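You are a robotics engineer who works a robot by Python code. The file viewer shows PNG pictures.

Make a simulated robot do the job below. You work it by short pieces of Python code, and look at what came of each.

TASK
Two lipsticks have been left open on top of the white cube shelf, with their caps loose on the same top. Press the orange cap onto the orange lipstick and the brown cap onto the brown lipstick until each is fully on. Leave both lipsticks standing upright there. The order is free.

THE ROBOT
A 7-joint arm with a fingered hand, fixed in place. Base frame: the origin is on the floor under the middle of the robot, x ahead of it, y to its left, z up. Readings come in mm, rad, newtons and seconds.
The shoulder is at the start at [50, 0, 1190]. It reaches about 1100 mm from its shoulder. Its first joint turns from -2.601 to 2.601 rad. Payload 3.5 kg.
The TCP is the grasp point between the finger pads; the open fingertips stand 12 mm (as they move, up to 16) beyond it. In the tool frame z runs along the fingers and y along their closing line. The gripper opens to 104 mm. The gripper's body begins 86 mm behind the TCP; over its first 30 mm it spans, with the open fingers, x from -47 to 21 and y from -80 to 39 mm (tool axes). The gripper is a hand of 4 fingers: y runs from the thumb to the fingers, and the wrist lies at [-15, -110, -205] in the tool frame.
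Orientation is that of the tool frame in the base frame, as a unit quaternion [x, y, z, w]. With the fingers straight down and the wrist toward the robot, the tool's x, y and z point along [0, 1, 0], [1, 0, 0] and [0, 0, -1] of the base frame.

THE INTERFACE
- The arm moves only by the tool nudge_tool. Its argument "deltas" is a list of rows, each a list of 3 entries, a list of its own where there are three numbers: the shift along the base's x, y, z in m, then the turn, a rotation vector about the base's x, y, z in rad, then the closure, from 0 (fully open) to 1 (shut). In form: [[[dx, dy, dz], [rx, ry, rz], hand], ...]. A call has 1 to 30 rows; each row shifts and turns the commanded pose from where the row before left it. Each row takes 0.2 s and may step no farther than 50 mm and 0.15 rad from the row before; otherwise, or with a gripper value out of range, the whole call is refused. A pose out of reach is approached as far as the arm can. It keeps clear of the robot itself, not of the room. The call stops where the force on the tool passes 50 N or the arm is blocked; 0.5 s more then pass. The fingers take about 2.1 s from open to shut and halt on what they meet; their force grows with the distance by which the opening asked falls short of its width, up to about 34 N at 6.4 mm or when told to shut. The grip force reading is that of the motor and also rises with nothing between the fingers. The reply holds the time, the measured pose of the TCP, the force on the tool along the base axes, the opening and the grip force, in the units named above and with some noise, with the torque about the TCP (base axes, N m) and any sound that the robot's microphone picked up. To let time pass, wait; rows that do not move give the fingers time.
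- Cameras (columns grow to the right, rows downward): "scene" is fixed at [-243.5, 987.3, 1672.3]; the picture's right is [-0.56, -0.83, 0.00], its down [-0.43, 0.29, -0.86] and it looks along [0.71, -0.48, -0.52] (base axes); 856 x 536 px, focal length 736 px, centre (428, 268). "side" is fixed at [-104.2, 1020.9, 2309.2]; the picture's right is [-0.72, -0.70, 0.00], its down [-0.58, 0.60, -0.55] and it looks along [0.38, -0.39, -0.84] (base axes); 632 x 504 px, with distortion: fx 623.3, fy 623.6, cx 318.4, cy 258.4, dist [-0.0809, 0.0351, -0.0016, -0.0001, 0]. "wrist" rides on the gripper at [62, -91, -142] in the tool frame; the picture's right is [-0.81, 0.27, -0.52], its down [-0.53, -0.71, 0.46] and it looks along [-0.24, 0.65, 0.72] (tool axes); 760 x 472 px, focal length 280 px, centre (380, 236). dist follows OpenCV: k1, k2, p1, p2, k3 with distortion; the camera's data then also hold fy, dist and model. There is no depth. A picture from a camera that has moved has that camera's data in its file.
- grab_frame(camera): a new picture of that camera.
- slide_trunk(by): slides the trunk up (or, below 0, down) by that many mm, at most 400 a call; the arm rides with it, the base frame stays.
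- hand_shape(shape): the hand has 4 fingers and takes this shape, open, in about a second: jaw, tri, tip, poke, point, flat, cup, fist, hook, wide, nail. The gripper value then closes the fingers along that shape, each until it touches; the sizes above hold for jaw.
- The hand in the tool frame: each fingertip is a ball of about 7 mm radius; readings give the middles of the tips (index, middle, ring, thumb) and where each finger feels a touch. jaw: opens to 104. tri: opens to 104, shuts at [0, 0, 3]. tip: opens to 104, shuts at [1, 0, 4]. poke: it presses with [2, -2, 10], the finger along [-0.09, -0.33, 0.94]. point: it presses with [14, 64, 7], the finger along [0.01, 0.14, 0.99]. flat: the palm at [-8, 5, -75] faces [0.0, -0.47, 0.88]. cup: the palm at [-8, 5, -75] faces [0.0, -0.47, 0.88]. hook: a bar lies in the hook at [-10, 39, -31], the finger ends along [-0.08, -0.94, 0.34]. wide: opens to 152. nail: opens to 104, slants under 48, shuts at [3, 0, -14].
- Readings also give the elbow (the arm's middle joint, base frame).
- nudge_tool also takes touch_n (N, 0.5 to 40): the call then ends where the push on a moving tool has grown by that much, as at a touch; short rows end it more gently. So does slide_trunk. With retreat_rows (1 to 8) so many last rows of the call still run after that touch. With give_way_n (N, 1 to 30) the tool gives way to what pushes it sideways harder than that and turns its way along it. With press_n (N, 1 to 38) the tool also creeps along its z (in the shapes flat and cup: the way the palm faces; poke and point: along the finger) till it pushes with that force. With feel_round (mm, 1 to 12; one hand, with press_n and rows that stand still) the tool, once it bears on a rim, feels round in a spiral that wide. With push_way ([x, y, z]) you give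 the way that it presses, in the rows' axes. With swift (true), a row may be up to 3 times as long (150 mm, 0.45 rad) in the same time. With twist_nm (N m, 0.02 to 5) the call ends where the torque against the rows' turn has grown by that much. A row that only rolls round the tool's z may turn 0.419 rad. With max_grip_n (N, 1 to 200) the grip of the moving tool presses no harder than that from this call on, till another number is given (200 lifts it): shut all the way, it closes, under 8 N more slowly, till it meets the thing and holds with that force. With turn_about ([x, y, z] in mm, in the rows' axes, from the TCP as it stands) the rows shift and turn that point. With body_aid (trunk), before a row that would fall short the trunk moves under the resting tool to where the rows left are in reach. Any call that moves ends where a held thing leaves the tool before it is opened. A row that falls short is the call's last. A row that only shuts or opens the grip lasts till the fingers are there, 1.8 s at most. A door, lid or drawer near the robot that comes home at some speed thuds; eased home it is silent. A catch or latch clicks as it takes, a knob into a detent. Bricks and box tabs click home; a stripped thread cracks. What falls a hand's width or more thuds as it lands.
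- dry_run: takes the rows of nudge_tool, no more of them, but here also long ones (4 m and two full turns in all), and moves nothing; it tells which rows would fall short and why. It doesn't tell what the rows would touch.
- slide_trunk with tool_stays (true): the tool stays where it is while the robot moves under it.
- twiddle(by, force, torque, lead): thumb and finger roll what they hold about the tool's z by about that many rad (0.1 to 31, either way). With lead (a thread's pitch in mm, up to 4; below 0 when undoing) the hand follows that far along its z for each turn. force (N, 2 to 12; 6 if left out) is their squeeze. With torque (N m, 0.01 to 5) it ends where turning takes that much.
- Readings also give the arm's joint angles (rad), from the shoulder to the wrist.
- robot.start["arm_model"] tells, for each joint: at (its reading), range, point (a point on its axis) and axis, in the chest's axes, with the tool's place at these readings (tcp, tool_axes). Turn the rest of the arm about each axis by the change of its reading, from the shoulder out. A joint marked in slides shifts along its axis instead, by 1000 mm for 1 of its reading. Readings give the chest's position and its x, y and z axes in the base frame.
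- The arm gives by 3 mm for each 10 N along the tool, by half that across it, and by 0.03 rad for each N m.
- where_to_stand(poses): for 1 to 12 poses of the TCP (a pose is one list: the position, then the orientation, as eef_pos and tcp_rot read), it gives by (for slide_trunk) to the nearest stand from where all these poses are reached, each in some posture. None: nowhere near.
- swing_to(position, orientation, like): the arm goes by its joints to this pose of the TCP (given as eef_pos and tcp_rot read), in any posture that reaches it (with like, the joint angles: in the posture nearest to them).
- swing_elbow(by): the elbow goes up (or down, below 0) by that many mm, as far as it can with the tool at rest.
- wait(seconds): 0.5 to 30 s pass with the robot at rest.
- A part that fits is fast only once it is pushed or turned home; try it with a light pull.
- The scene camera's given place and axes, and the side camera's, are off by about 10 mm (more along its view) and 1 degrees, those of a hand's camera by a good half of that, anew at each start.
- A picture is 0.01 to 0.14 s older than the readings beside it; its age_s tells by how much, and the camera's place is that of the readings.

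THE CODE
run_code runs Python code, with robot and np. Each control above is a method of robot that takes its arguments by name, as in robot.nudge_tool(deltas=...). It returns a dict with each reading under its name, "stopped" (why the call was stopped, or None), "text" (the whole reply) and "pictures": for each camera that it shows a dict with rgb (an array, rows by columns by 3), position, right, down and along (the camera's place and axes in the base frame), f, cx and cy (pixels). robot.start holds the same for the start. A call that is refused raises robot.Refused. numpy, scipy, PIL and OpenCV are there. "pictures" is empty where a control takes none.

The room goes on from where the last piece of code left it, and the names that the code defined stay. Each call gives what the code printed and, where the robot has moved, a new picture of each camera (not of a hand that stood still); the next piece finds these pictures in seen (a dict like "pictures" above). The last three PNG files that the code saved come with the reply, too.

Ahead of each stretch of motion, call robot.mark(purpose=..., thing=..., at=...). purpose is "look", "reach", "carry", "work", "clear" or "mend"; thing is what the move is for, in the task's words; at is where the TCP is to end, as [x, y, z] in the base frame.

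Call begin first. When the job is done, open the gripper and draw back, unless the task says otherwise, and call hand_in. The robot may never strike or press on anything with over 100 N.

Request:
begin()

```text
The code runs in /workdir/runs/start0.
time: 0.0
eef_pos: [635.8, 117.3, 1252.9]
tcp_rot: [0.707, 0.707, 0.0, -0.001]
ft_force: [0.3, 0.1, 1.3]
torque: [-0.02, -0.01, 0.03]
grip_width: 103.8
grip_force: 0.2
shape: jaw
fingertips: [[5.8, 57.6, 2.9], [-11.3, 59.1, 3.5], [-28.7, 59.0, 0.7], [-0.6, -58.4, 1.9]]
joint angles: [-0.209, 2.075, 0.087, 0.07, -0.127, -1.44, 0.185]
elbow: [443.6, 82.8, 1409.7]
trunk travel left (down, up): [-675.0, 35.0]
chest position: [0.7, 1.0, 1189.7]
chest axes: [[1.0, 0.0, 0.0004], [0.0, 1.0, -0.0006], [-0.0004, 0.0006, 1.0]]
at 0 s; pictures: scene, wrist, side
```

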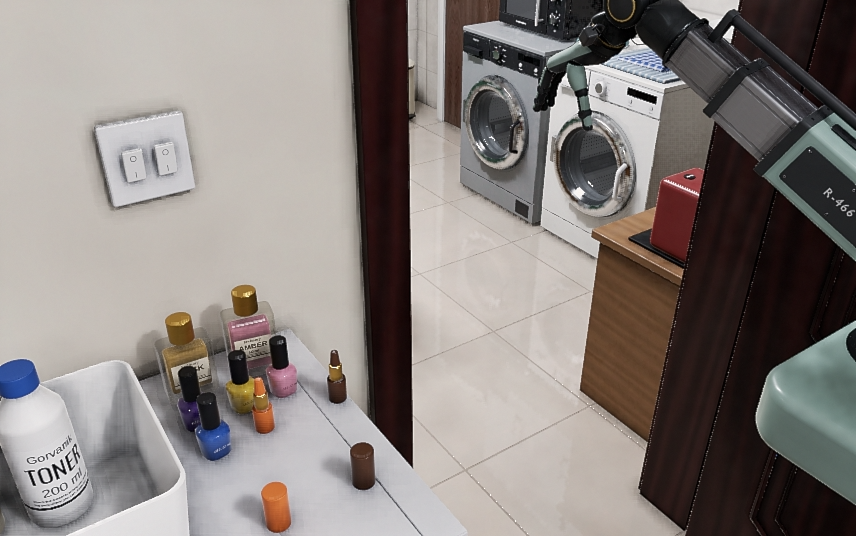

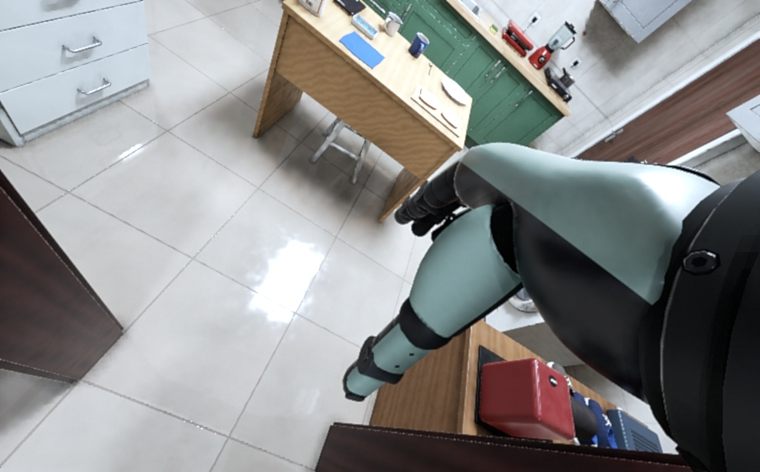

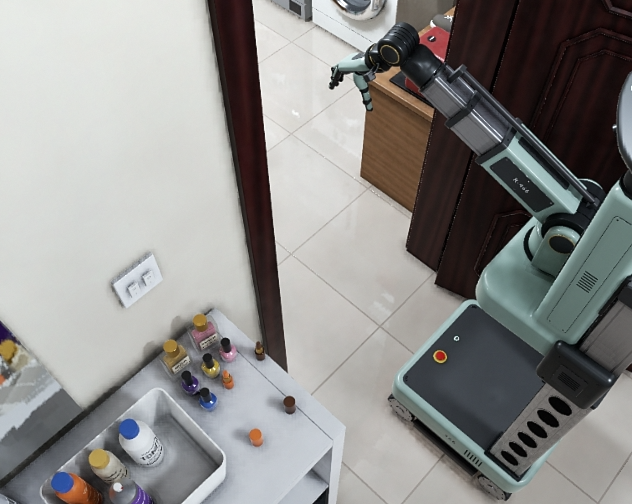

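```python
import numpy as np, cv2
from PIL import Image
S=robot.start
for k,v in S.items():
    if k!='pictures': print(k, v if k!='text' else '')
for n,p in S['pictures'].items():
    print(n,{k:(v if k!='rgb' else v.shape) for k,v in p.items()})
def crop(p,x0,y0,x1,y1,s,name):
    im=Image.fromarray(p['rgb']).crop((x0,y0,x1,y1)).resize(((x1-x0)*s,(y1-y0)*s),Image.BICUBIC); im.save(name)
crop(S['pictures']['scene'],140,270,420,536,4,'a.png')
crop(S['pictures']['side'],150,300,350,470,6,'b.png')
```

```text
stopped None
text 
time 0.0
eef_pos [635.8, 117.3, 1252.9]
tcp_rot [0.707, 0.707, 0.0, -0.001]
ft_force [0.3, 0.1, 1.3]
torque [-0.02, -0.01, 0.03]
grip_width 103.8
grip_force 0.2
shape jaw
fingertips [[5.8, 57.6, 2.9], [-11.3, 59.1, 3.5], [-28.7, 59.0, 0.7], [-0.6, -58.4, 1.9]]
joint angles [-0.209, 2.075, 0.087, 0.07, -0.127, -1.44, 0.185]
elbow [443.6, 82.8, 1409.7]
trunk travel left (down, up) [-675.0, 35.0]
chest position [0.7, 1.0, 1189.7]
chest axes [[1.0, 0.0, 0.0004], [0.0, 1.0, -0.0006], [-0.0004, 0.0006, 1.0]]
arm_model {'at': [-0.20944, 2.0745, 0.08674, 0.06964, -0.12654, -1.44025, 0.18466], 'range': [[-2.56563, 2.56563], [0.66323, 2.40855], [0.0, 0.24435], [0.0, 0.24435], [-2.86234, 2.86234], [-2.00713, 2.00713], [-3.00197, 3.00197]], 'point': [[50.4, -0.6, -129.4], [50.5, -0.7, 0.6], [364.8, 66.0, 177.5], [441.6, 82.3, 220.8], [441.6, 82.3, 220.8], [527.3, 100.5, 269.0], [566.4, 100.5, 217.1]], 'axis': [[-0.0004, 0.0006, -1.0], [0.2079, -0.9781, -0.0006], [0.8569, 0.1818, 0.4824], [0.8569, 0.1818, 0.4824], [0.8569, 0.1818, 0.4824], [0.1467, -0.9831, 0.1099], [0.6015, 0.0004, -0.7989]], 'slides': [False, False, True, True, False, False, False], 'tcp': [637.7, 115.6, 63.8], 'tool_axes': [[0.0, 1.0, 0.0005], [1.0, 0.0, -0.0004], [-0.0004, 0.0005, -1.0]]}
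scene {'position': array([-243.5,  987.3, 1672.3]), 'right': array([-0.5615, -0.8275,  0.    ]), 'down': array([-0.427 ,  0.2897, -0.8566]), 'along': array([ 0.7088, -0.481 , -0.516 ]), 'f': 736.3, 'cx': 428.0, 'cy': 268.0, 'age_s': 0.067, 'rgb': (536, 856, 3)}
wrist {'position': array([ 545.8,  177.6, 1395.8]), 'right': array([ 0.2756, -0.8101,  0.5176]), 'down': array([-0.7131, -0.5333, -0.455 ]), 'along': array([ 0.6446, -0.2438, -0.7246]), 'f': 279.6, 'cx': 380.0, 'cy': 236.0, 'age_s': 0.039, 'rgb': (472, 760, 3)}
side {'position': array([-104.2, 1020.9, 2309.2]), 'right': array([-0.7184, -0.6956,  0.    ]), 'down': array([-0.582 ,  0.6012, -0.5476]), 'along': array([ 0.3809, -0.3934, -0.8368]), 'f': 623.3, 'cx': 318.4, 'cy': 258.4, 'fy': 623.6, 'dist': array([-0.0809,  0.0351, -0.0016, -0.0001,  0.    ]), 'model': 'radial', 'age_s': 0.078, 'rgb': (504, 632, 3)}
at 0 s; pictures: a.png, b.png
```

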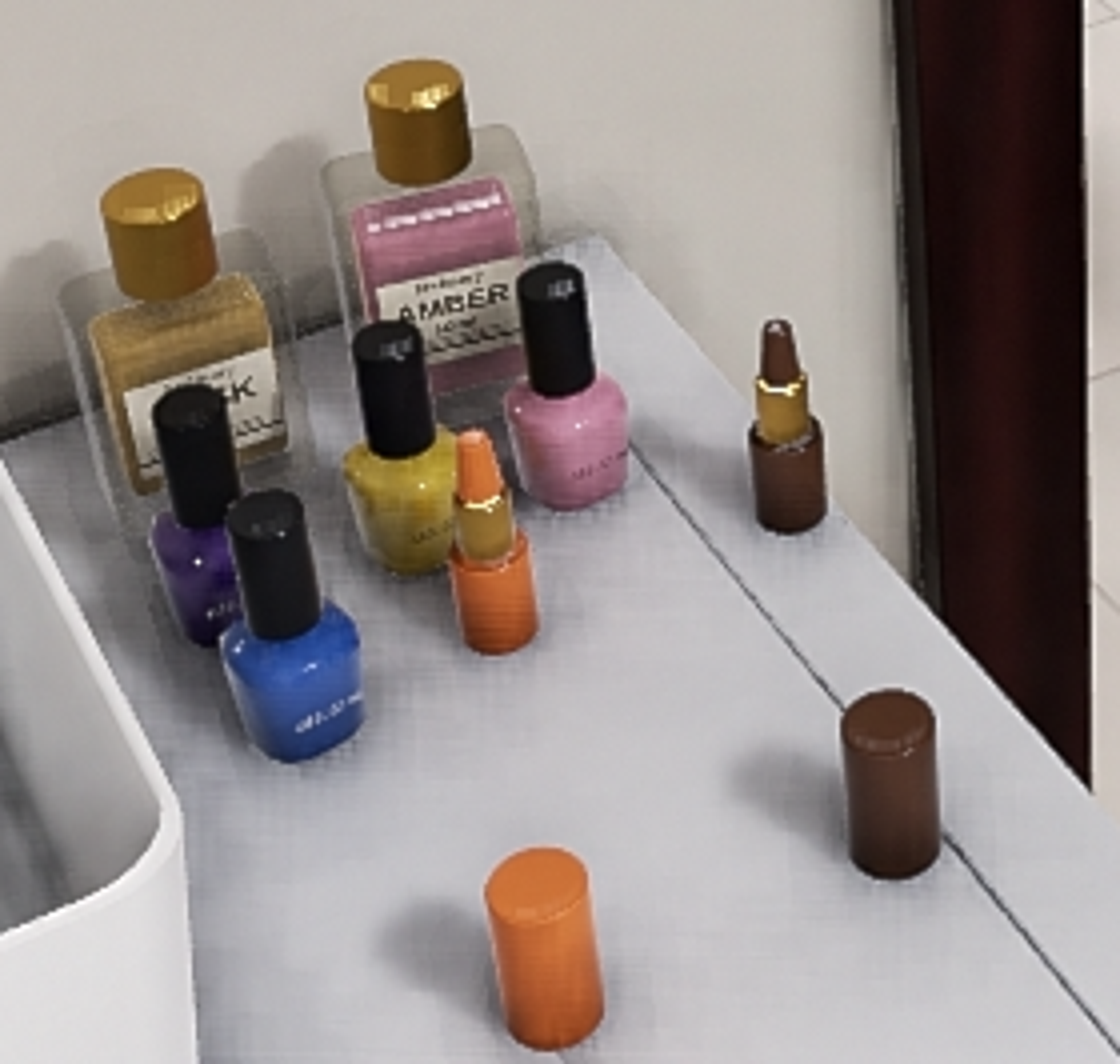

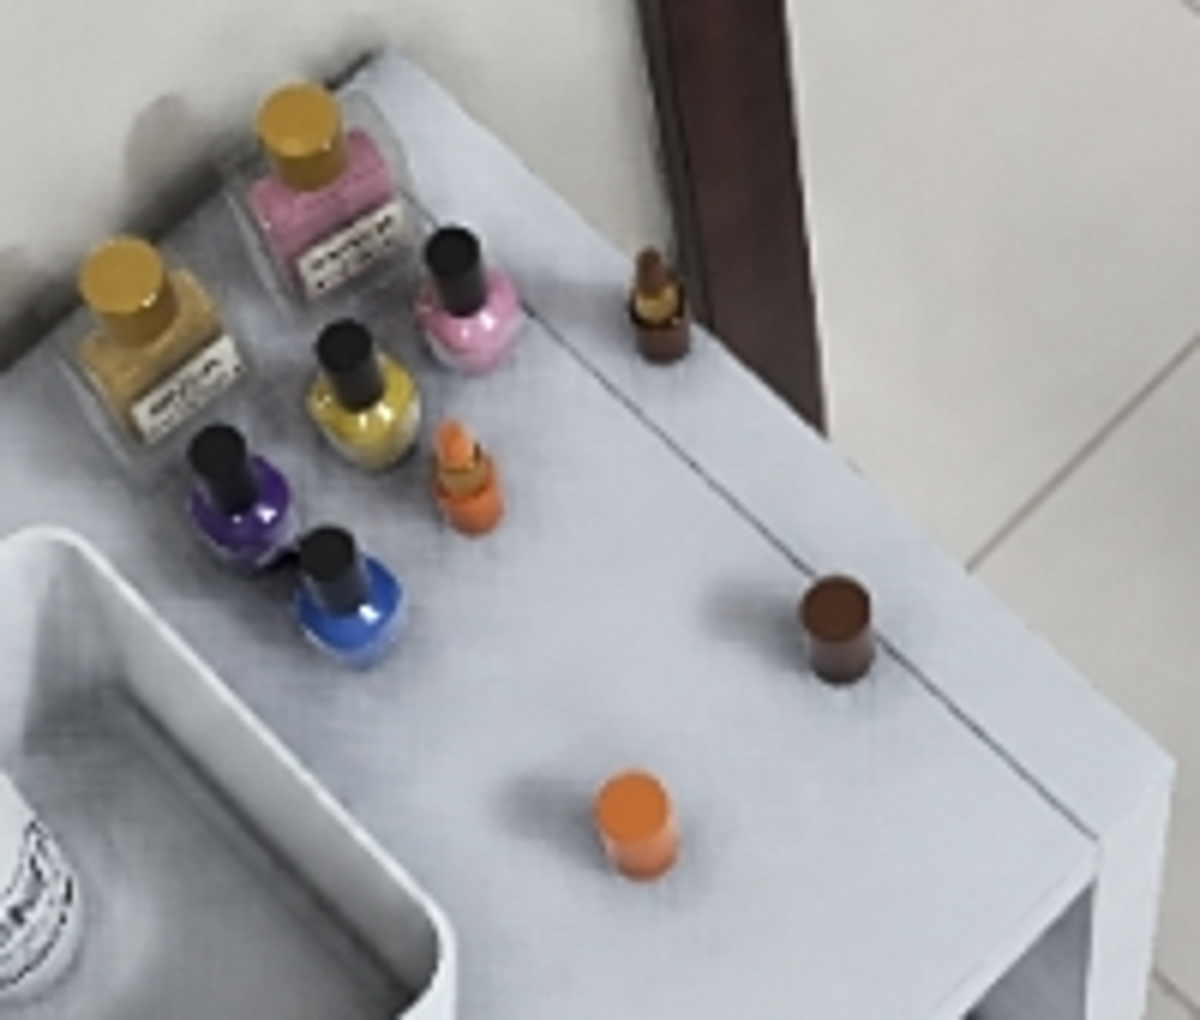

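```python
def ray(p,u,v):
    if 'dist' in p:
        K=np.array([[p['f'],0,p['cx']],[0,p.get('fy',p['f']),p['cy']],[0,0,1]])
        x,y=cv2.undistortPoints(np.array([[[u,v]]],float),K,np.array(p['dist'],float))[0,0]
    else:
        x=(u-p['cx'])/p['f']; y=(v-p['cy'])/p['f']
    d=np.array(p['right'])*x+np.array(p['down'])*y+np.array(p['along'])
    return np.array(p['position'],float),d/np.linalg.norm(d)
def proj(p,X):
    X=np.atleast_2d(np.array(X,float))-p['position']
    c=np.stack([X@p['right'],X@p['down'],X@p['along']],1)
    x=c[:,0]/c[:,2]; y=c[:,1]/c[:,2]
    if 'dist' in p:
        k1,k2,p1,p2,k3=p['dist']; r2=x*x+y*y; s=1+k1*r2+k2*r2**2+k3*r2**3
        x,y=x*s+2*p1*x*y+p2*(r2+2*x*x), y*s+p1*(r2+2*y*y)+2*p2*x*y
    return np.stack([p['cx']+p['f']*x,p['cy']+p.get('fy',p['f'])*y],1)
def tri(rs):
    A=np.zeros((3,3));b=np.zeros(3)
    for o,d in rs:
        M=np.eye(3)-np.outer(d,d);A+=M;b+=M@o
    X=np.linalg.solve(A,b)
    return X,[round(float(np.linalg.norm(np.cross(X-o,d))),1) for o,d in rs]
sc=S['pictures']['scene']; sd=S['pictures']['side']
A=lambda x,y:(140+x/4,270+y/4); B=lambda x,y:(150+x/6,300+y/6)
pts={'ocap top':((536,884),(633,805)),'bcap top':((888,720),(836,605)),'olip tip':((472,437),(453,430)),'blip tip':((776,325),(650,255)),
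'corner':((600,237),(390,50)),'pink top':((551,283),(452,250)),'yel top':((386,342),(345,342)),'blue top':((265,512),(328,550)),'purple top':((190,405),(217,447)),'amber top':((414,85),(299,118)),'musk top':((152,196),(122,273))}
for k,(a,b) in pts.items():
    X,e=tri([ray(sc,*A(*a)),ray(sd,*B(*b))]); print(k,X.round(1),e)
def avg(cam,n=8):
    fr=[robot.grab_frame(camera=cam) for i in range(n)]
    ps=[f['pictures'][cam] for f in fr]
    p=dict(ps[-1]); p['rgb']=np.mean([q['rgb'].astype(float) for q in ps],0).round().astype(np.uint8); return p
sc0=avg('scene'); sd0=avg('side')
print(robot.grab_frame(camera='scene')['text'])
crop(sc0,230,330,400,536,7,'a.png')
crop(sd0,0,0,632,504,2,'b.png')
```

```text
ocap top [ 235.1  839.2 1140.2] [3.0, 3.0]
bcap top [ 235.7  746.3 1140. ] [4.3, 4.3]
olip tip [ 360.2  799.  1169.2] [3.6, 3.6]
blip tip [ 360.   709.8 1167.9] [4.5, 4.5]
corner [ 517.3  699.4 1099.2] [6.6, 6.6]
pink top [ 407.5  755.9 1172.3] [4.6, 4.6]
yel top [ 408.3  803.7 1171.8] [3.8, 3.8]
blue top [ 356.3  855.7 1173.8] [3.3, 3.3]
purple top [ 409.3  857.6 1173.5] [3.7, 3.7]
amber top [ 460.5  769.3 1215.3] [4.6, 4.6]
musk top [ 464.7  844.7 1204. ] [3.9, 3.9]
taken
at 0 s; pictures: a.png, b.png
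```

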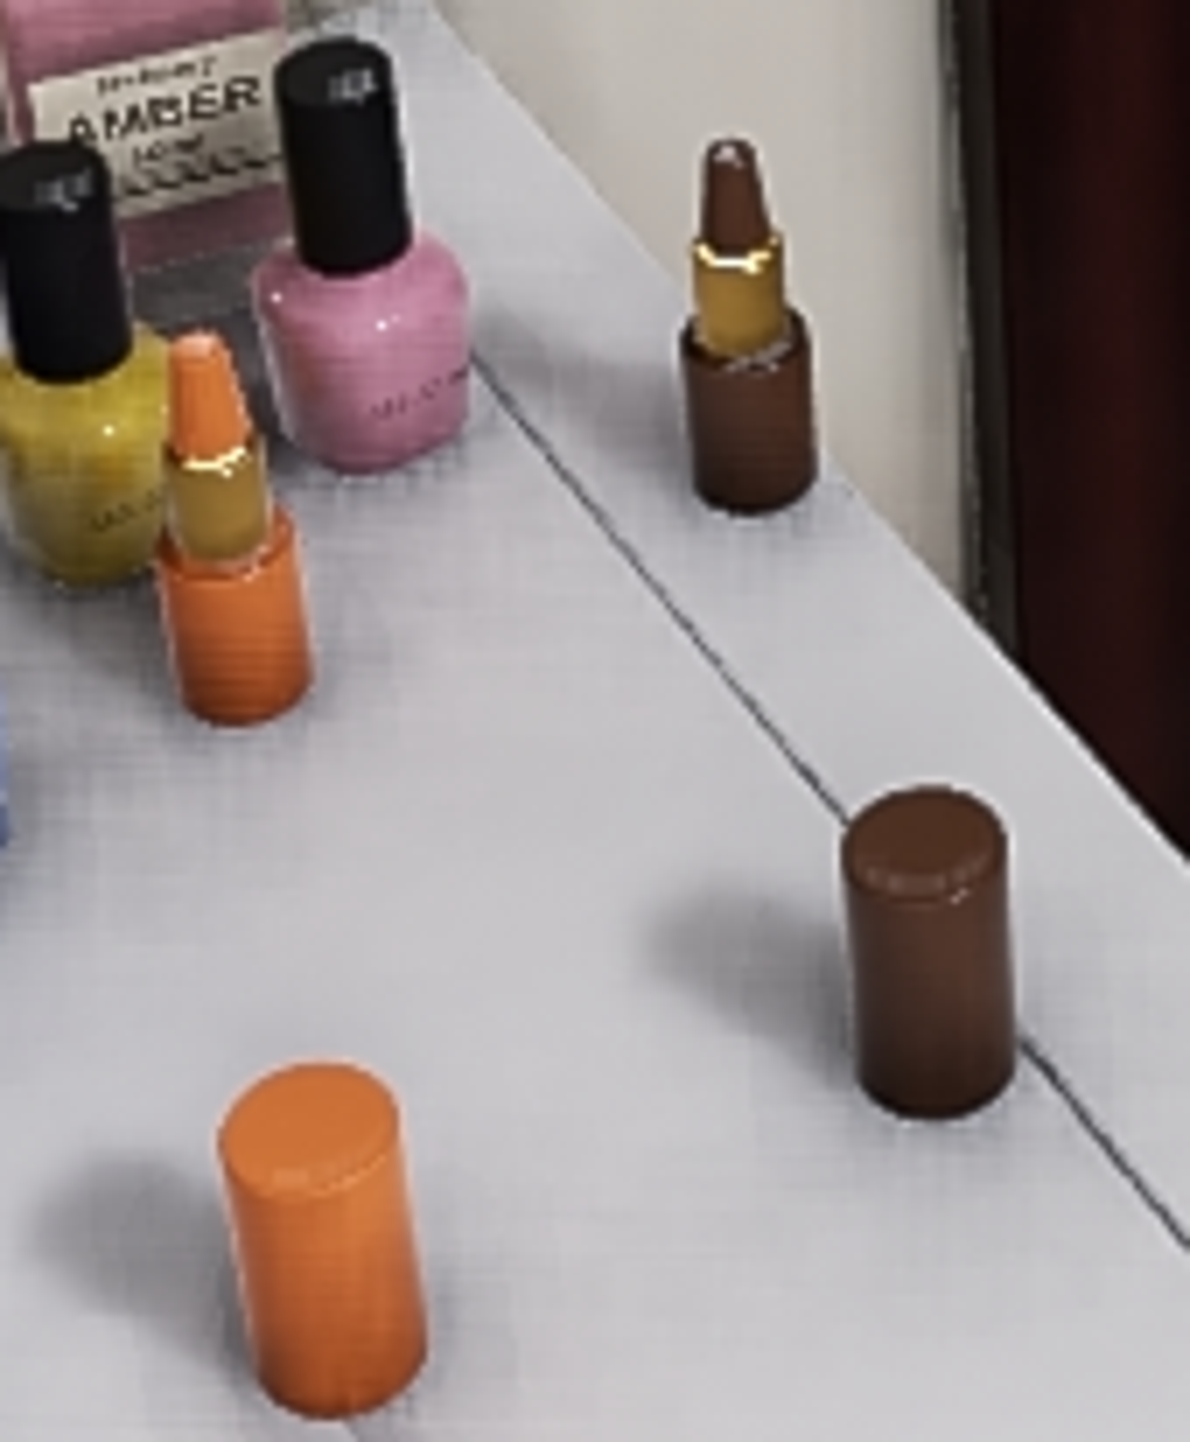

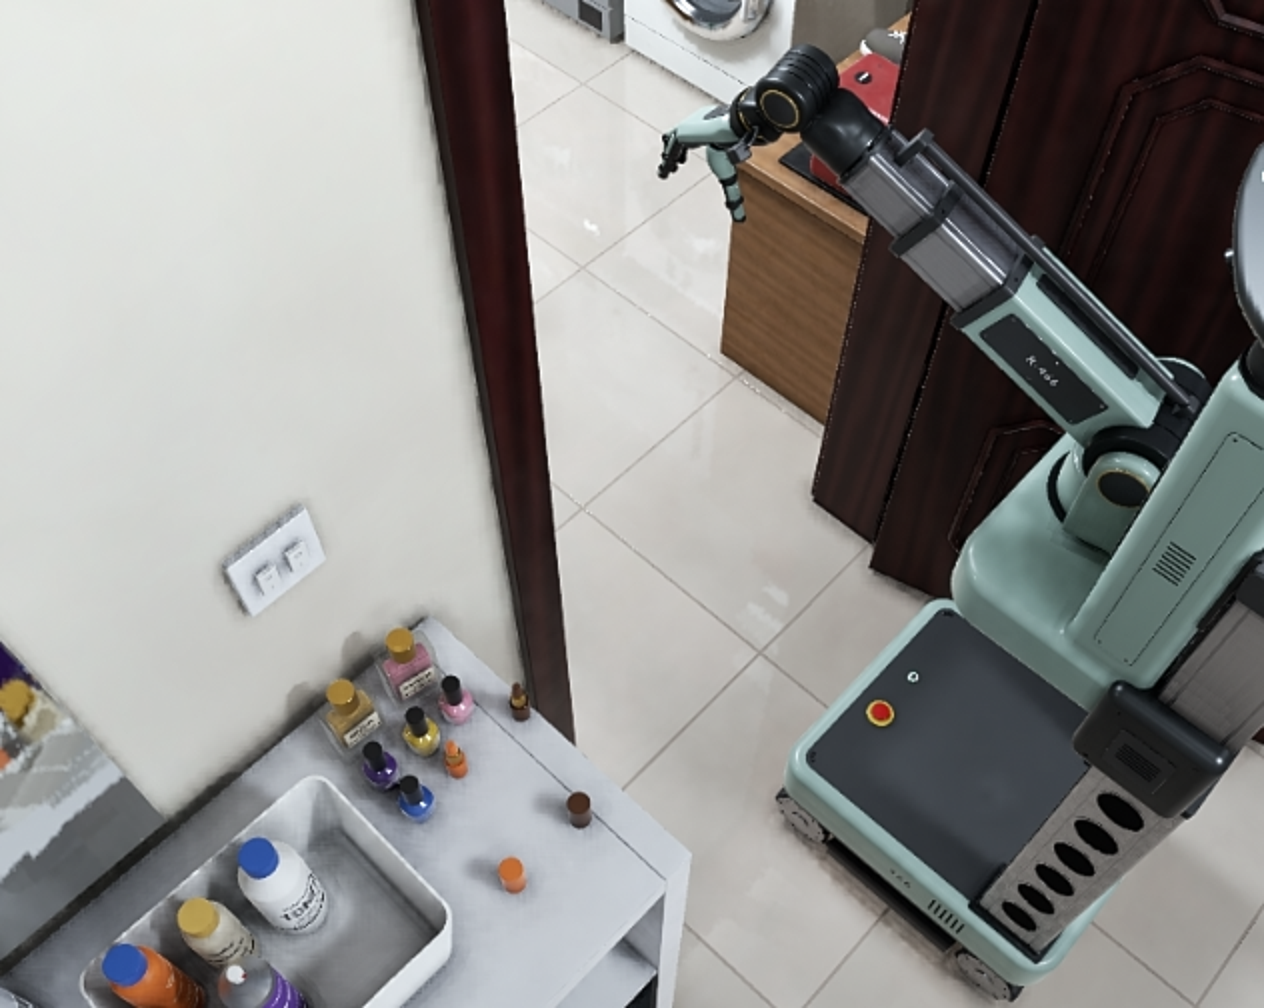

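```python
C=lambda x,y:(x/2,y/2)
pts={'toner top':((17,373),C(257,852)),'switch TR':((183,111),C(305,505)),'switch BL':((112,208),C(252,614)),'bin far corner':((122,362),C(316,776)),'bin near corner':((185,478),C(449,918)),'thumb tip':((588,124),C(738,213))}
for k,(a,b) in pts.items():
    X,e=tri([ray(sc,*a),ray(sd,*b)]); print(k,X.round(1),e)
def onz(p,u,v,z):
    o,d=ray(p,u,v); return o+d*(z-o[2])/d[2]
def onx(p,u,v,x):
    o,d=ray(p,u,v); return o+d*(x-o[0])/d[0]
for uv in [(408,10),(411,300),(412,460),(350,10),(368,400)]: print('scene frame',uv,onx(sc,*uv,510).round())
for uv in [C(503,5),C(550,470),C(575,740),C(415,5),C(525,690)]: print('side frame',uv,onx(sd,*uv,510).round())
for uv in [C(690,855),C(430,617),C(665,878)]: print('shelf',onz(sd,*uv,1097).round())
print(proj(sc,[[635.8-58.4,116.7,1251]]),proj(sd,[[635.8-58.4,116.7,1251]]))
crop(sc0,520,20,640,140,8,'a.png'); crop(sd0,320,30,420,120,10,'b.png')
from scipy.spatial.transform import Rotation as Rot
def Ryaw(a):  # fingers down, tool y at azimuth a
    y=np.array([np.cos(a),np.sin(a),0]); z=np.array([0,0,-1.]); return np.stack([np.cross(y,z),y,z],1)
for yaw in (70,80,90):
    q=Rot.from_matrix(Ryaw(np.radians(yaw))).as_quat()
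    print(yaw,robot.where_to_stand(poses=[list(p)+list(q) for p in ([236,746,1130],[235,839,1130],[360,799,1160],[360,710,1160],[360,799,1240])])['text'])
```

```text
toner top [ 364.5 1003.4 1268.5] [2.1, 2.1]
switch TR [ 516.7  786.8 1415.4] [5.4, 5.4]
switch BL [ 519.6  873.8 1326.5] [2.3, 2.3]
bin far corner [ 408.6  917.5 1212.9] [3.7, 3.7]
bin near corner [ 219.2  917.2 1217. ] [4.9, 4.9]
thumb tip [ 598.9  100.7 1236.4] [10.4, 10.4]
scene frame (408, 10) [ 510.  504. 1486.]
scene frame (411, 300) [ 510.  506. 1080.]
scene frame (412, 460) [510. 508. 758.]
scene frame (350, 10) [ 510.  581. 1495.]
scene frame (368, 400) [510. 585. 928.]
side frame (251.5, 2.5) [ 510.  523. 1775.]
side frame (275.0, 235.0) [ 510.  522. 1202.]
side frame (287.5, 370.0) [510. 527. 469.]
side frame (207.5, 2.5) [ 510.  598. 1812.]
side frame (262.5, 345.0) [510. 604. 770.]
shelf [ 131.  703. 1097.]
shelf [ 520.  706. 1097.]
shelf [ 132.  737. 1097.]
[[584.86299791 121.79736986]] [[375.98902014 109.07964164]]
70 by: 0.0
80 by: 0.0
90 by: 0.0
at 0 s; pictures: scene, wrist, side, a.png, b.png
```

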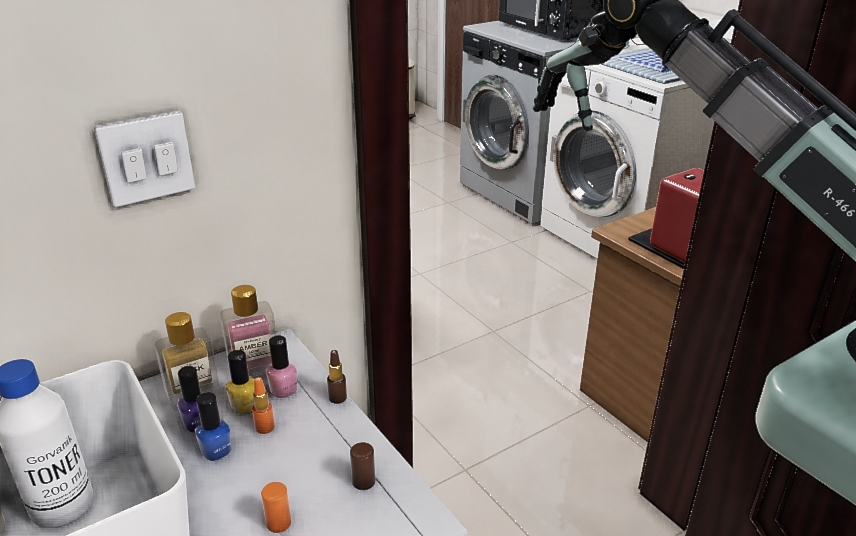

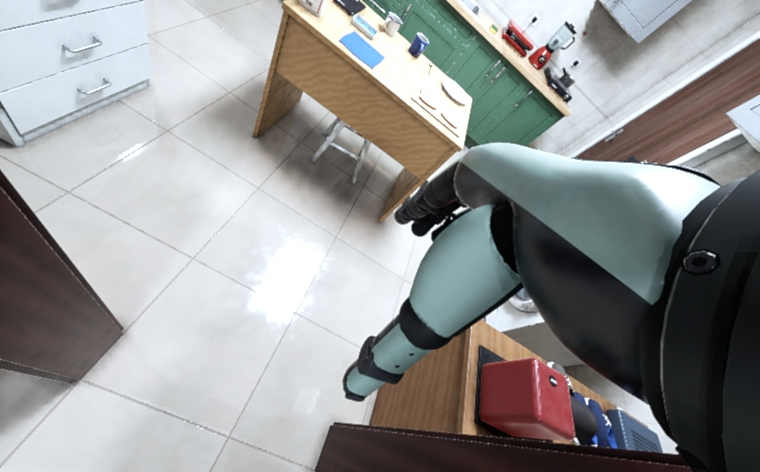

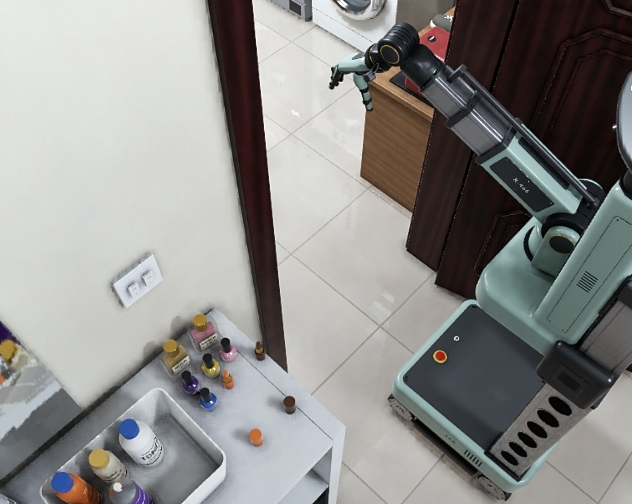

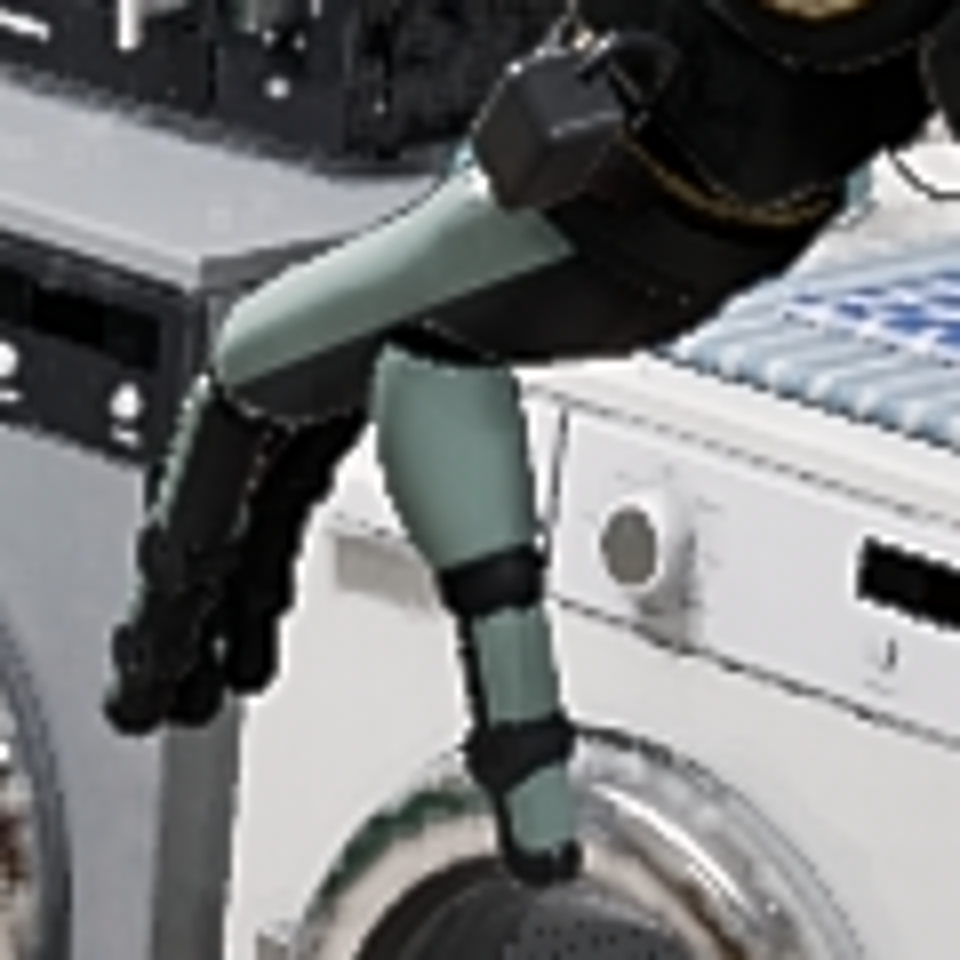

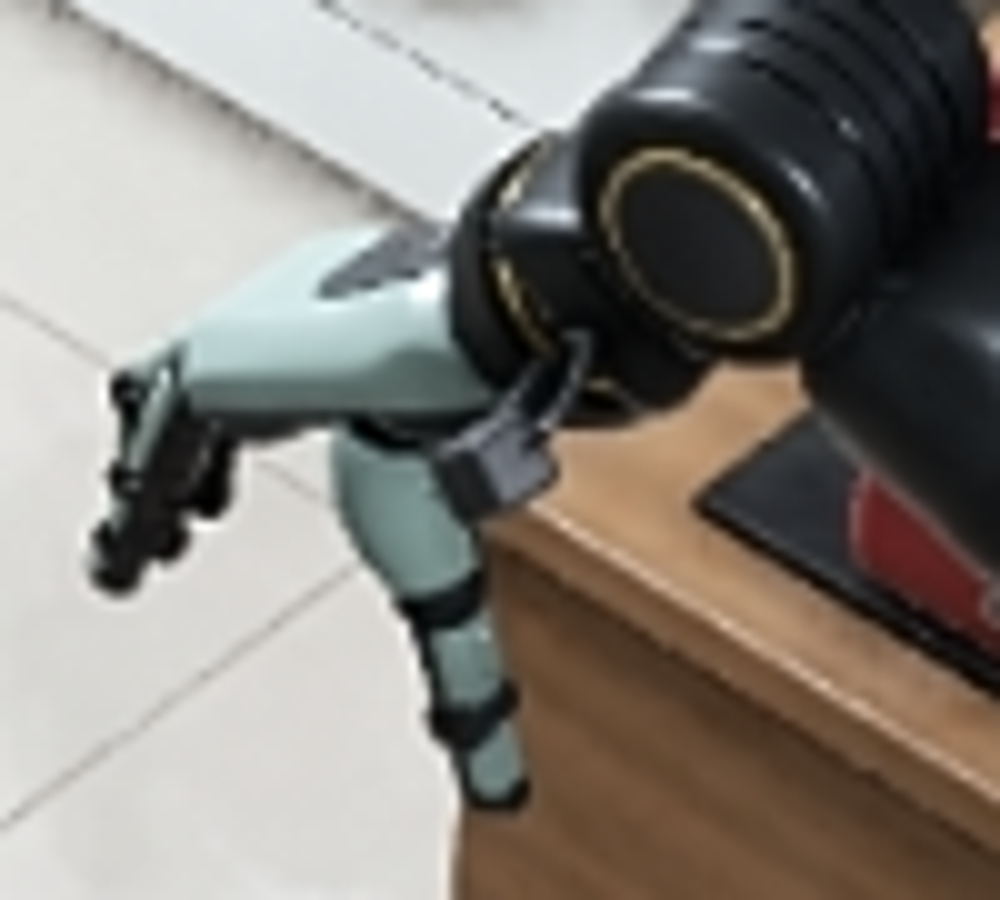

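```python
robot.mark(purpose="reach",thing="brown cap",at=[236,746,1132])
r=robot.hand_shape(shape="tri"); print(r['text'])
LOG=[]
cmdP=np.array(S['eef_pos'],float); cmdR=Rot.from_quat(S['tcp_rot'])
def bez(ctrl,t):
    c=[np.array(p,float) for p in ctrl]
    while len(c)>1: c=[a*(1-t)+b*t for a,b in zip(c[:-1],c[1:])]
    return c[0]
def path_rows(ctrl,R0,R1,h0,h1,step=42,n=None,ease=True):
    ts=np.linspace(0,1,400); P=np.array([bez(ctrl,t) for t in ts]); s=np.r_[0,np.cumsum(np.linalg.norm(np.diff(P,axis=0),axis=1))]
    rv=(R1*R0.inv()).as_rotvec()
    if n is None: n=max(2,int(np.ceil(max(s[-1]/step,np.linalg.norm(rv)/0.12)))+(2 if ease else 0))
    w=np.ones(n)
    if ease and n>=5: w[0]=w[-1]=0.35; w[1]=w[-2]=0.7
    u=np.r_[0,np.cumsum(w)/w.sum()]
    Q=np.stack([np.interp(u*s[-1],s,P[:,i]) for i in range(3)],1)
    return [[list((Q[i+1]-Q[i])/1000),list(rv*(u[i+1]-u[i])),float(h0+(h1-h0)*u[i+1])] for i in range(n)],Q
RY=Rot.from_matrix(Ryaw(np.radians(80)))
rows,Q=path_rows([cmdP,[420,230,1253],[270,480,1250],[245,680,1215]],cmdR,RY,0,0.5)
print(len(rows),Q.round())
print(robot.dry_run(deltas=rows)['text'])
```

```text
time: 0.9
eef_pos: [636.2, 117.5, 1252.5]
tcp_rot: [0.707, 0.707, 0.0, 0.001]
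ft_force: [-0.3, 0.4, 0.0]
torque: [-0.01, 0.01, -0.01]
grip_width: 102.4
grip_force: 0.0
shape: tri
fingertips: [[7.7, 57.5, 3.0], [-9.6, 59.2, 3.8], [-25.0, -7.8, -49.9], [-0.6, -58.4, 1.9]]
joint angles: [-0.209, 2.073, 0.087, 0.07, -0.127, -1.438, 0.185]
elbow: [443.6, 82.8, 1409.7]
trunk travel left (down, up): [-675.0, 35.0]
chest position: [0.7, 1.0, 1189.7]
chest axes: [[1.0, 0.0, 0.0004], [0.0, 1.0, -0.0006], [-0.0004, 0.0006, 1.0]]
19 [[ 636.  117. 1253.]
 [ 623.  124. 1253.]
 [ 598.  139. 1253.]
 [ 563.  162. 1253.]
 [ 530.  187. 1253.]
 [ 499.  214. 1252.]
 [ 469.  243. 1252.]
 [ 440.  273. 1251.]
 [ 413.  305. 1250.]
 [ 388.  338. 1248.]
 [ 365.  372. 1247.]
 [ 343.  408. 1245.]
 [ 323.  444. 1242.]
 [ 304.  481. 1240.]
 [ 288.  519. 1236.]
 [ 274.  558. 1232.]
 [ 262.  597. 1227.]
 [ 252.  637. 1222.]
 [ 247.  666. 1217.]
 [ 245.  680. 1215.]]
every row is in reach
fingertips at the last pose, as now bent (base frame): [[248.0, 738.0, 1213.0], [265.0, 736.0, 1212.0], [270.0, 668.0, 1266.0], [236.0, 621.0, 1214.0]]
at 1 s; pictures: scene, wrist, side
```

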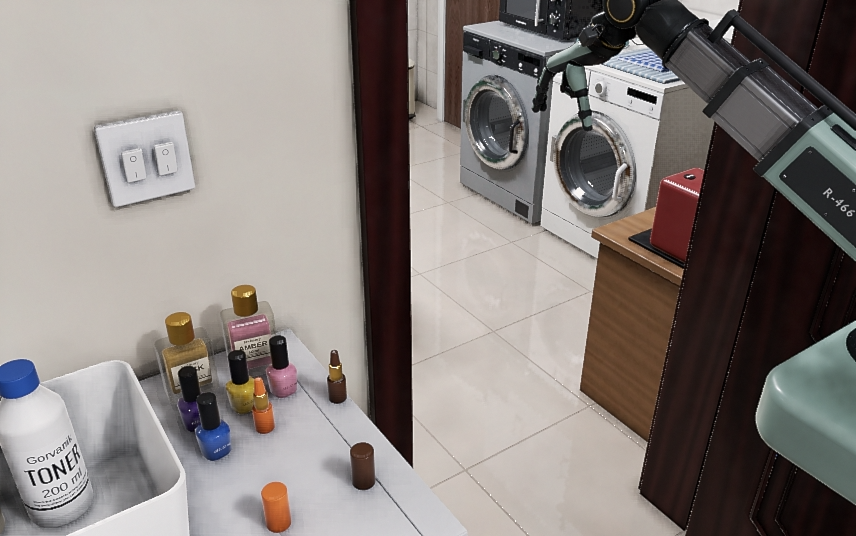

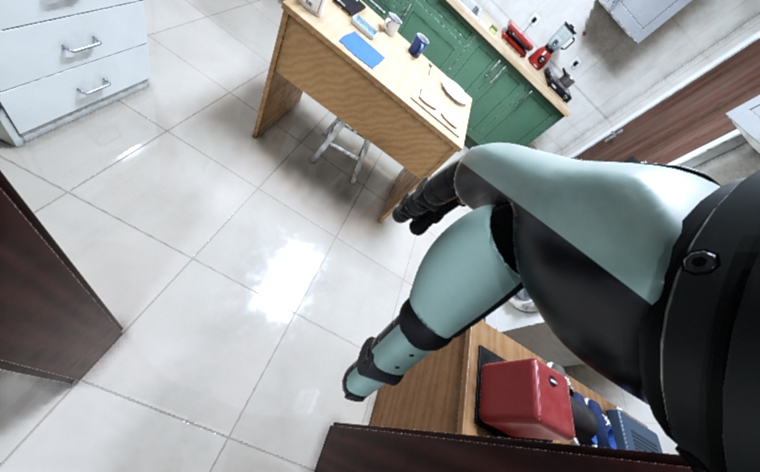

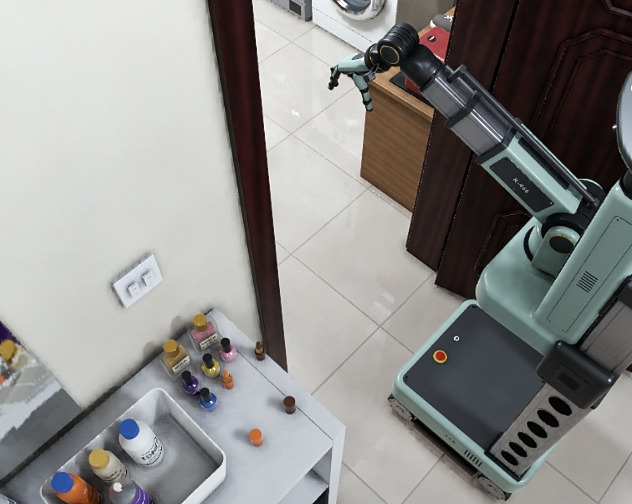

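```python
VIEWS={}
def snap(name,r,n=6):
    VIEWS[name]={'r':{k:v for k,v in r.items() if k!='pictures'},'scene':avg('scene',n),'side':avg('side',n),'wrist':avg('wrist',n)}
    return VIEWS[name]
def run(rows,**kw):
    global cmdP,cmdR,hand
    r=robot.nudge_tool(deltas=rows,**kw)
    for d,rv,h in rows:
        cmdP=cmdP+np.array(d)*1000; cmdR=Rot.from_rotvec(rv)*cmdR; hand=h
    LOG.append(r['text']); print(r['text']); print('cmd',cmdP.round(1))
    return r
robot.mark(purpose="reach",thing="brown cap",at=[236,746,1132])
r=run(rows)
v=snap('v1',r)
crop(v['wrist'],0,0,760,472,2,'a.png')
```

```text
time: 6.0
eef_pos: [245.7, 679.3, 1215.7]
tcp_rot: [0.086, 0.996, 0.001, -0.001]
ft_force: [0.2, 0.5, 0.3]
torque: [0.03, -0.01, 0.0]
grip_width: 53.4
grip_force: 0.0
shape: tri
fingertips: [[8.2, 33.9, 4.1], [-9.5, 32.7, 3.7], [-24.8, -6.8, -55.5], [-0.4, -33.6, 2.7]]
joint angles: [-1.241, 1.941, 0.127, 0.113, 0.099, -1.299, -0.15]
elbow: [215.4, 478.0, 1386.8]
joints allow a turn about the tool's z of: [1.745, -0.873]
trunk travel left (down, up): [-675.0, 35.0]
chest position: [-0.3, 1.4, 1189.5]
chest axes: [[1.0, 0.0, 0.0008], [0.0, 1.0, -0.0013], [-0.0008, 0.0013, 1.0]]
cmd [ 245.  680. 1215.]
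at 6 s; pictures: scene, wrist, side, a.png
```

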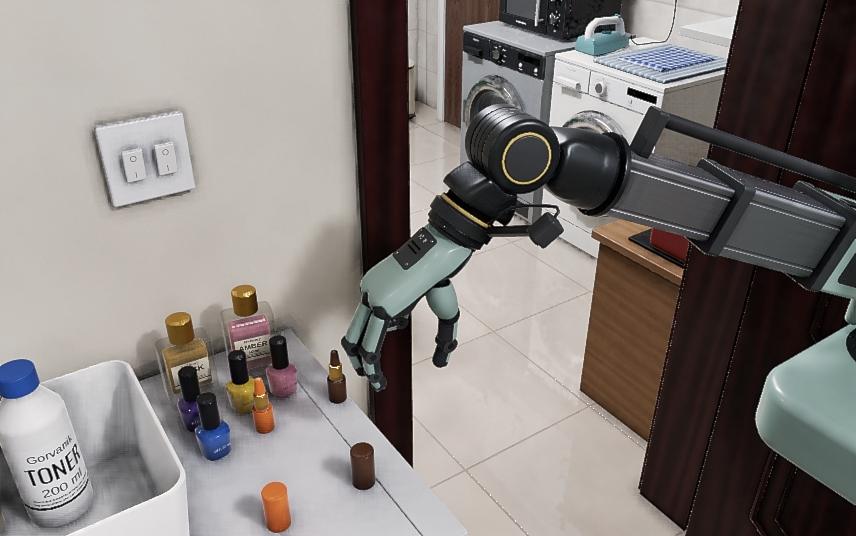

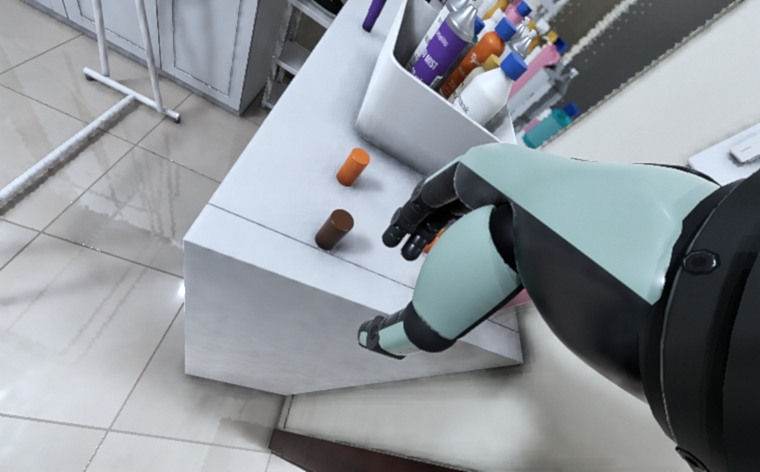

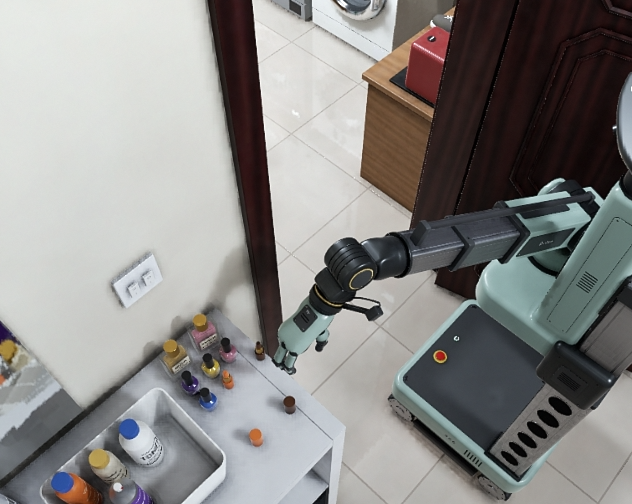

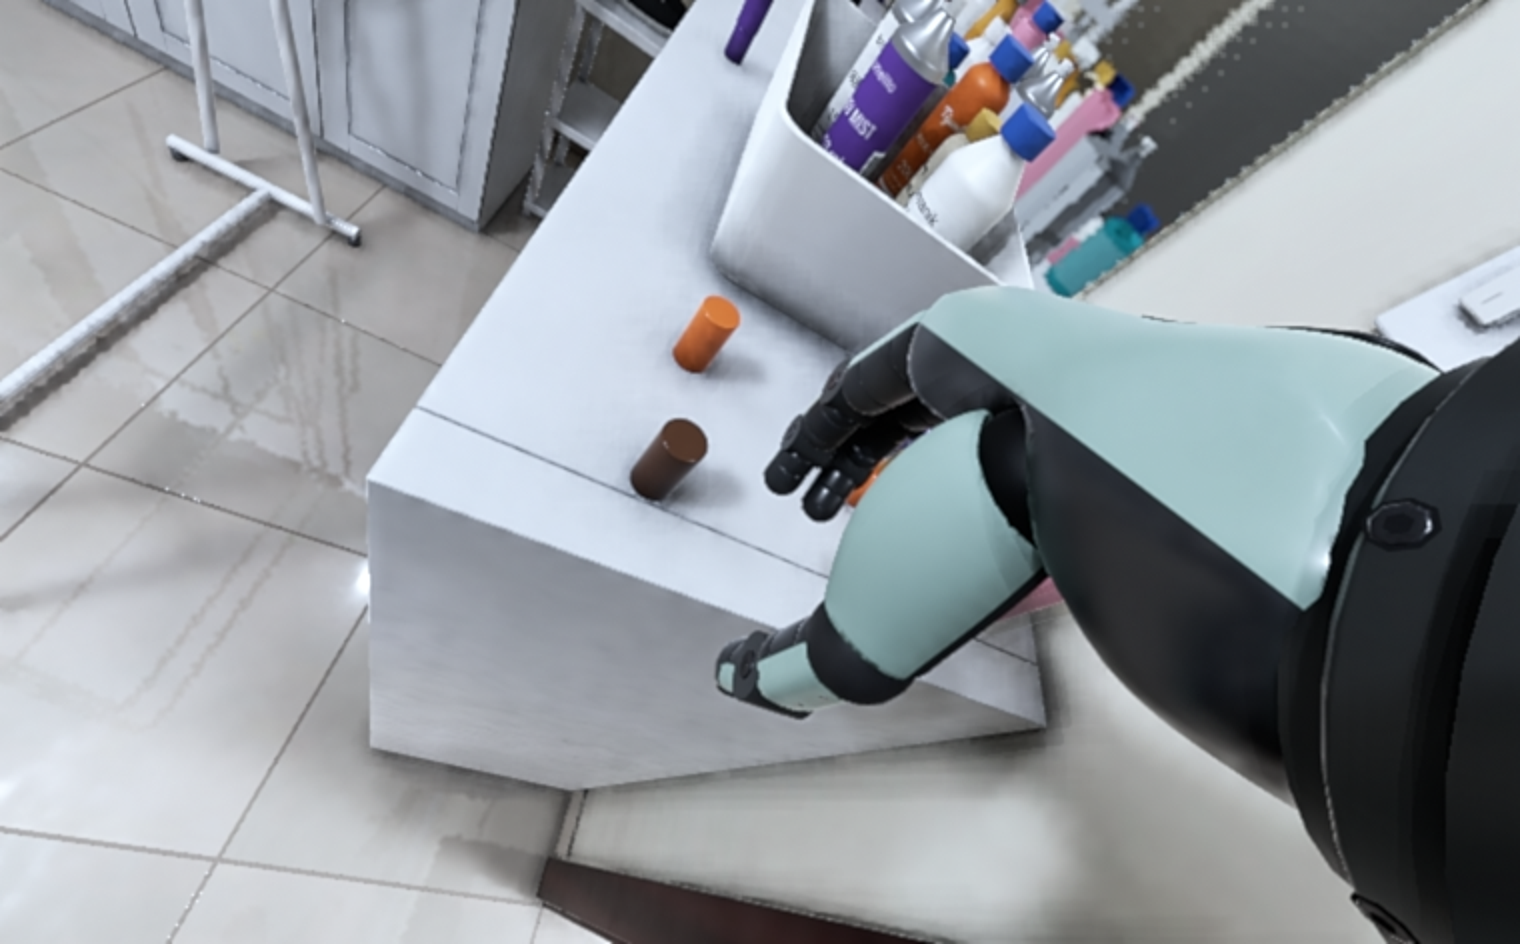

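```python
from PIL import ImageDraw
def tips_base(r):
    R=Rot.from_quat(r['tcp_rot']).as_matrix(); return np.array(r['eef_pos'])+np.array(r['fingertips'])@R.T
def cropm(p,x0,y0,x1,y1,s,name,pts=(),circ=(),lines=(),gamma=1.0):
    rgb=(255*(p['rgb']/255.)**gamma).astype(np.uint8)
    im=Image.fromarray(rgb).crop((x0,y0,x1,y1)).resize(((x1-x0)*s,(y1-y0)*s),Image.BICUBIC); d=ImageDraw.Draw(im)
    for u,w in pts:
        x,y=(u-x0)*s,(w-y0)*s; d.line([x-6,y,x+6,y],fill=(255,0,0)); d.line([x,y-6,x,y+6],fill=(255,0,0))
    for u,w,rr in circ:
        x,y=(u-x0)*s,(w-y0)*s; d.ellipse([x-rr*s,y-rr*s,x+rr*s,y+rr*s],outline=(255,0,0))
    for L in lines:
        d.line([((u-x0)*s,(w-y0)*s) for u,w in L],fill=(0,255,0))
    if name: im.save(name)
    return im
def tipcirc(p,T):
    return [(*proj(p,t)[0],7*p['f']/((t-p['position'])@p['along'])) for t in T]
T=tips_base(v['r']); print(T.round(1))
cropm(v['scene'],330,300,470,410,9,'a.png',circ=tipcirc(v['scene'],T),gamma=0.6)
cropm(v['side'],260,320,345,390,14,'b.png',circ=tipcirc(v['side'],T),gamma=0.6)
cropm(v['wrist'],300,135,450,365,6,'c.png',circ=tipcirc(v['wrist'],T),pts=proj(v['wrist'],[[235.1,839.2,1140],[235.7,746.3,1140]]),gamma=0.6)
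for k,w in (('ocap top',(720/2,313/2)),('bcap top',(685/2,441/2))):
    a,b={'ocap top':((536,884),(633,805)),'bcap top':((888,720),(836,605))}[k]
    print(k,tri([ray(sc,*A(*a)),ray(v['wrist'],*w)]),tri([ray(sd,*B(*b)),ray(v['wrist'],*w)]))
```

```text
[[ 243.4  714.1 1211.7]
 [ 260.7  709.9 1212. ]
 [ 269.1  668.2 1271.1]
 [ 240.3  646.1 1212.9]]
ocap top (array([ 220.14726009,  843.43462015, 1163.40682869]), [4.9, 4.9]) (array([ 226.05803155,  846.1634495 , 1165.89130993]), [2.0, 2.0])
bcap top (array([ 220.64827512,  753.05752192, 1162.30374029]), [5.0, 5.0]) (array([ 227.30202552,  756.08119786, 1164.17411692]), [2.6, 2.6])
at 6 s; pictures: a.png, b.png, c.png
```

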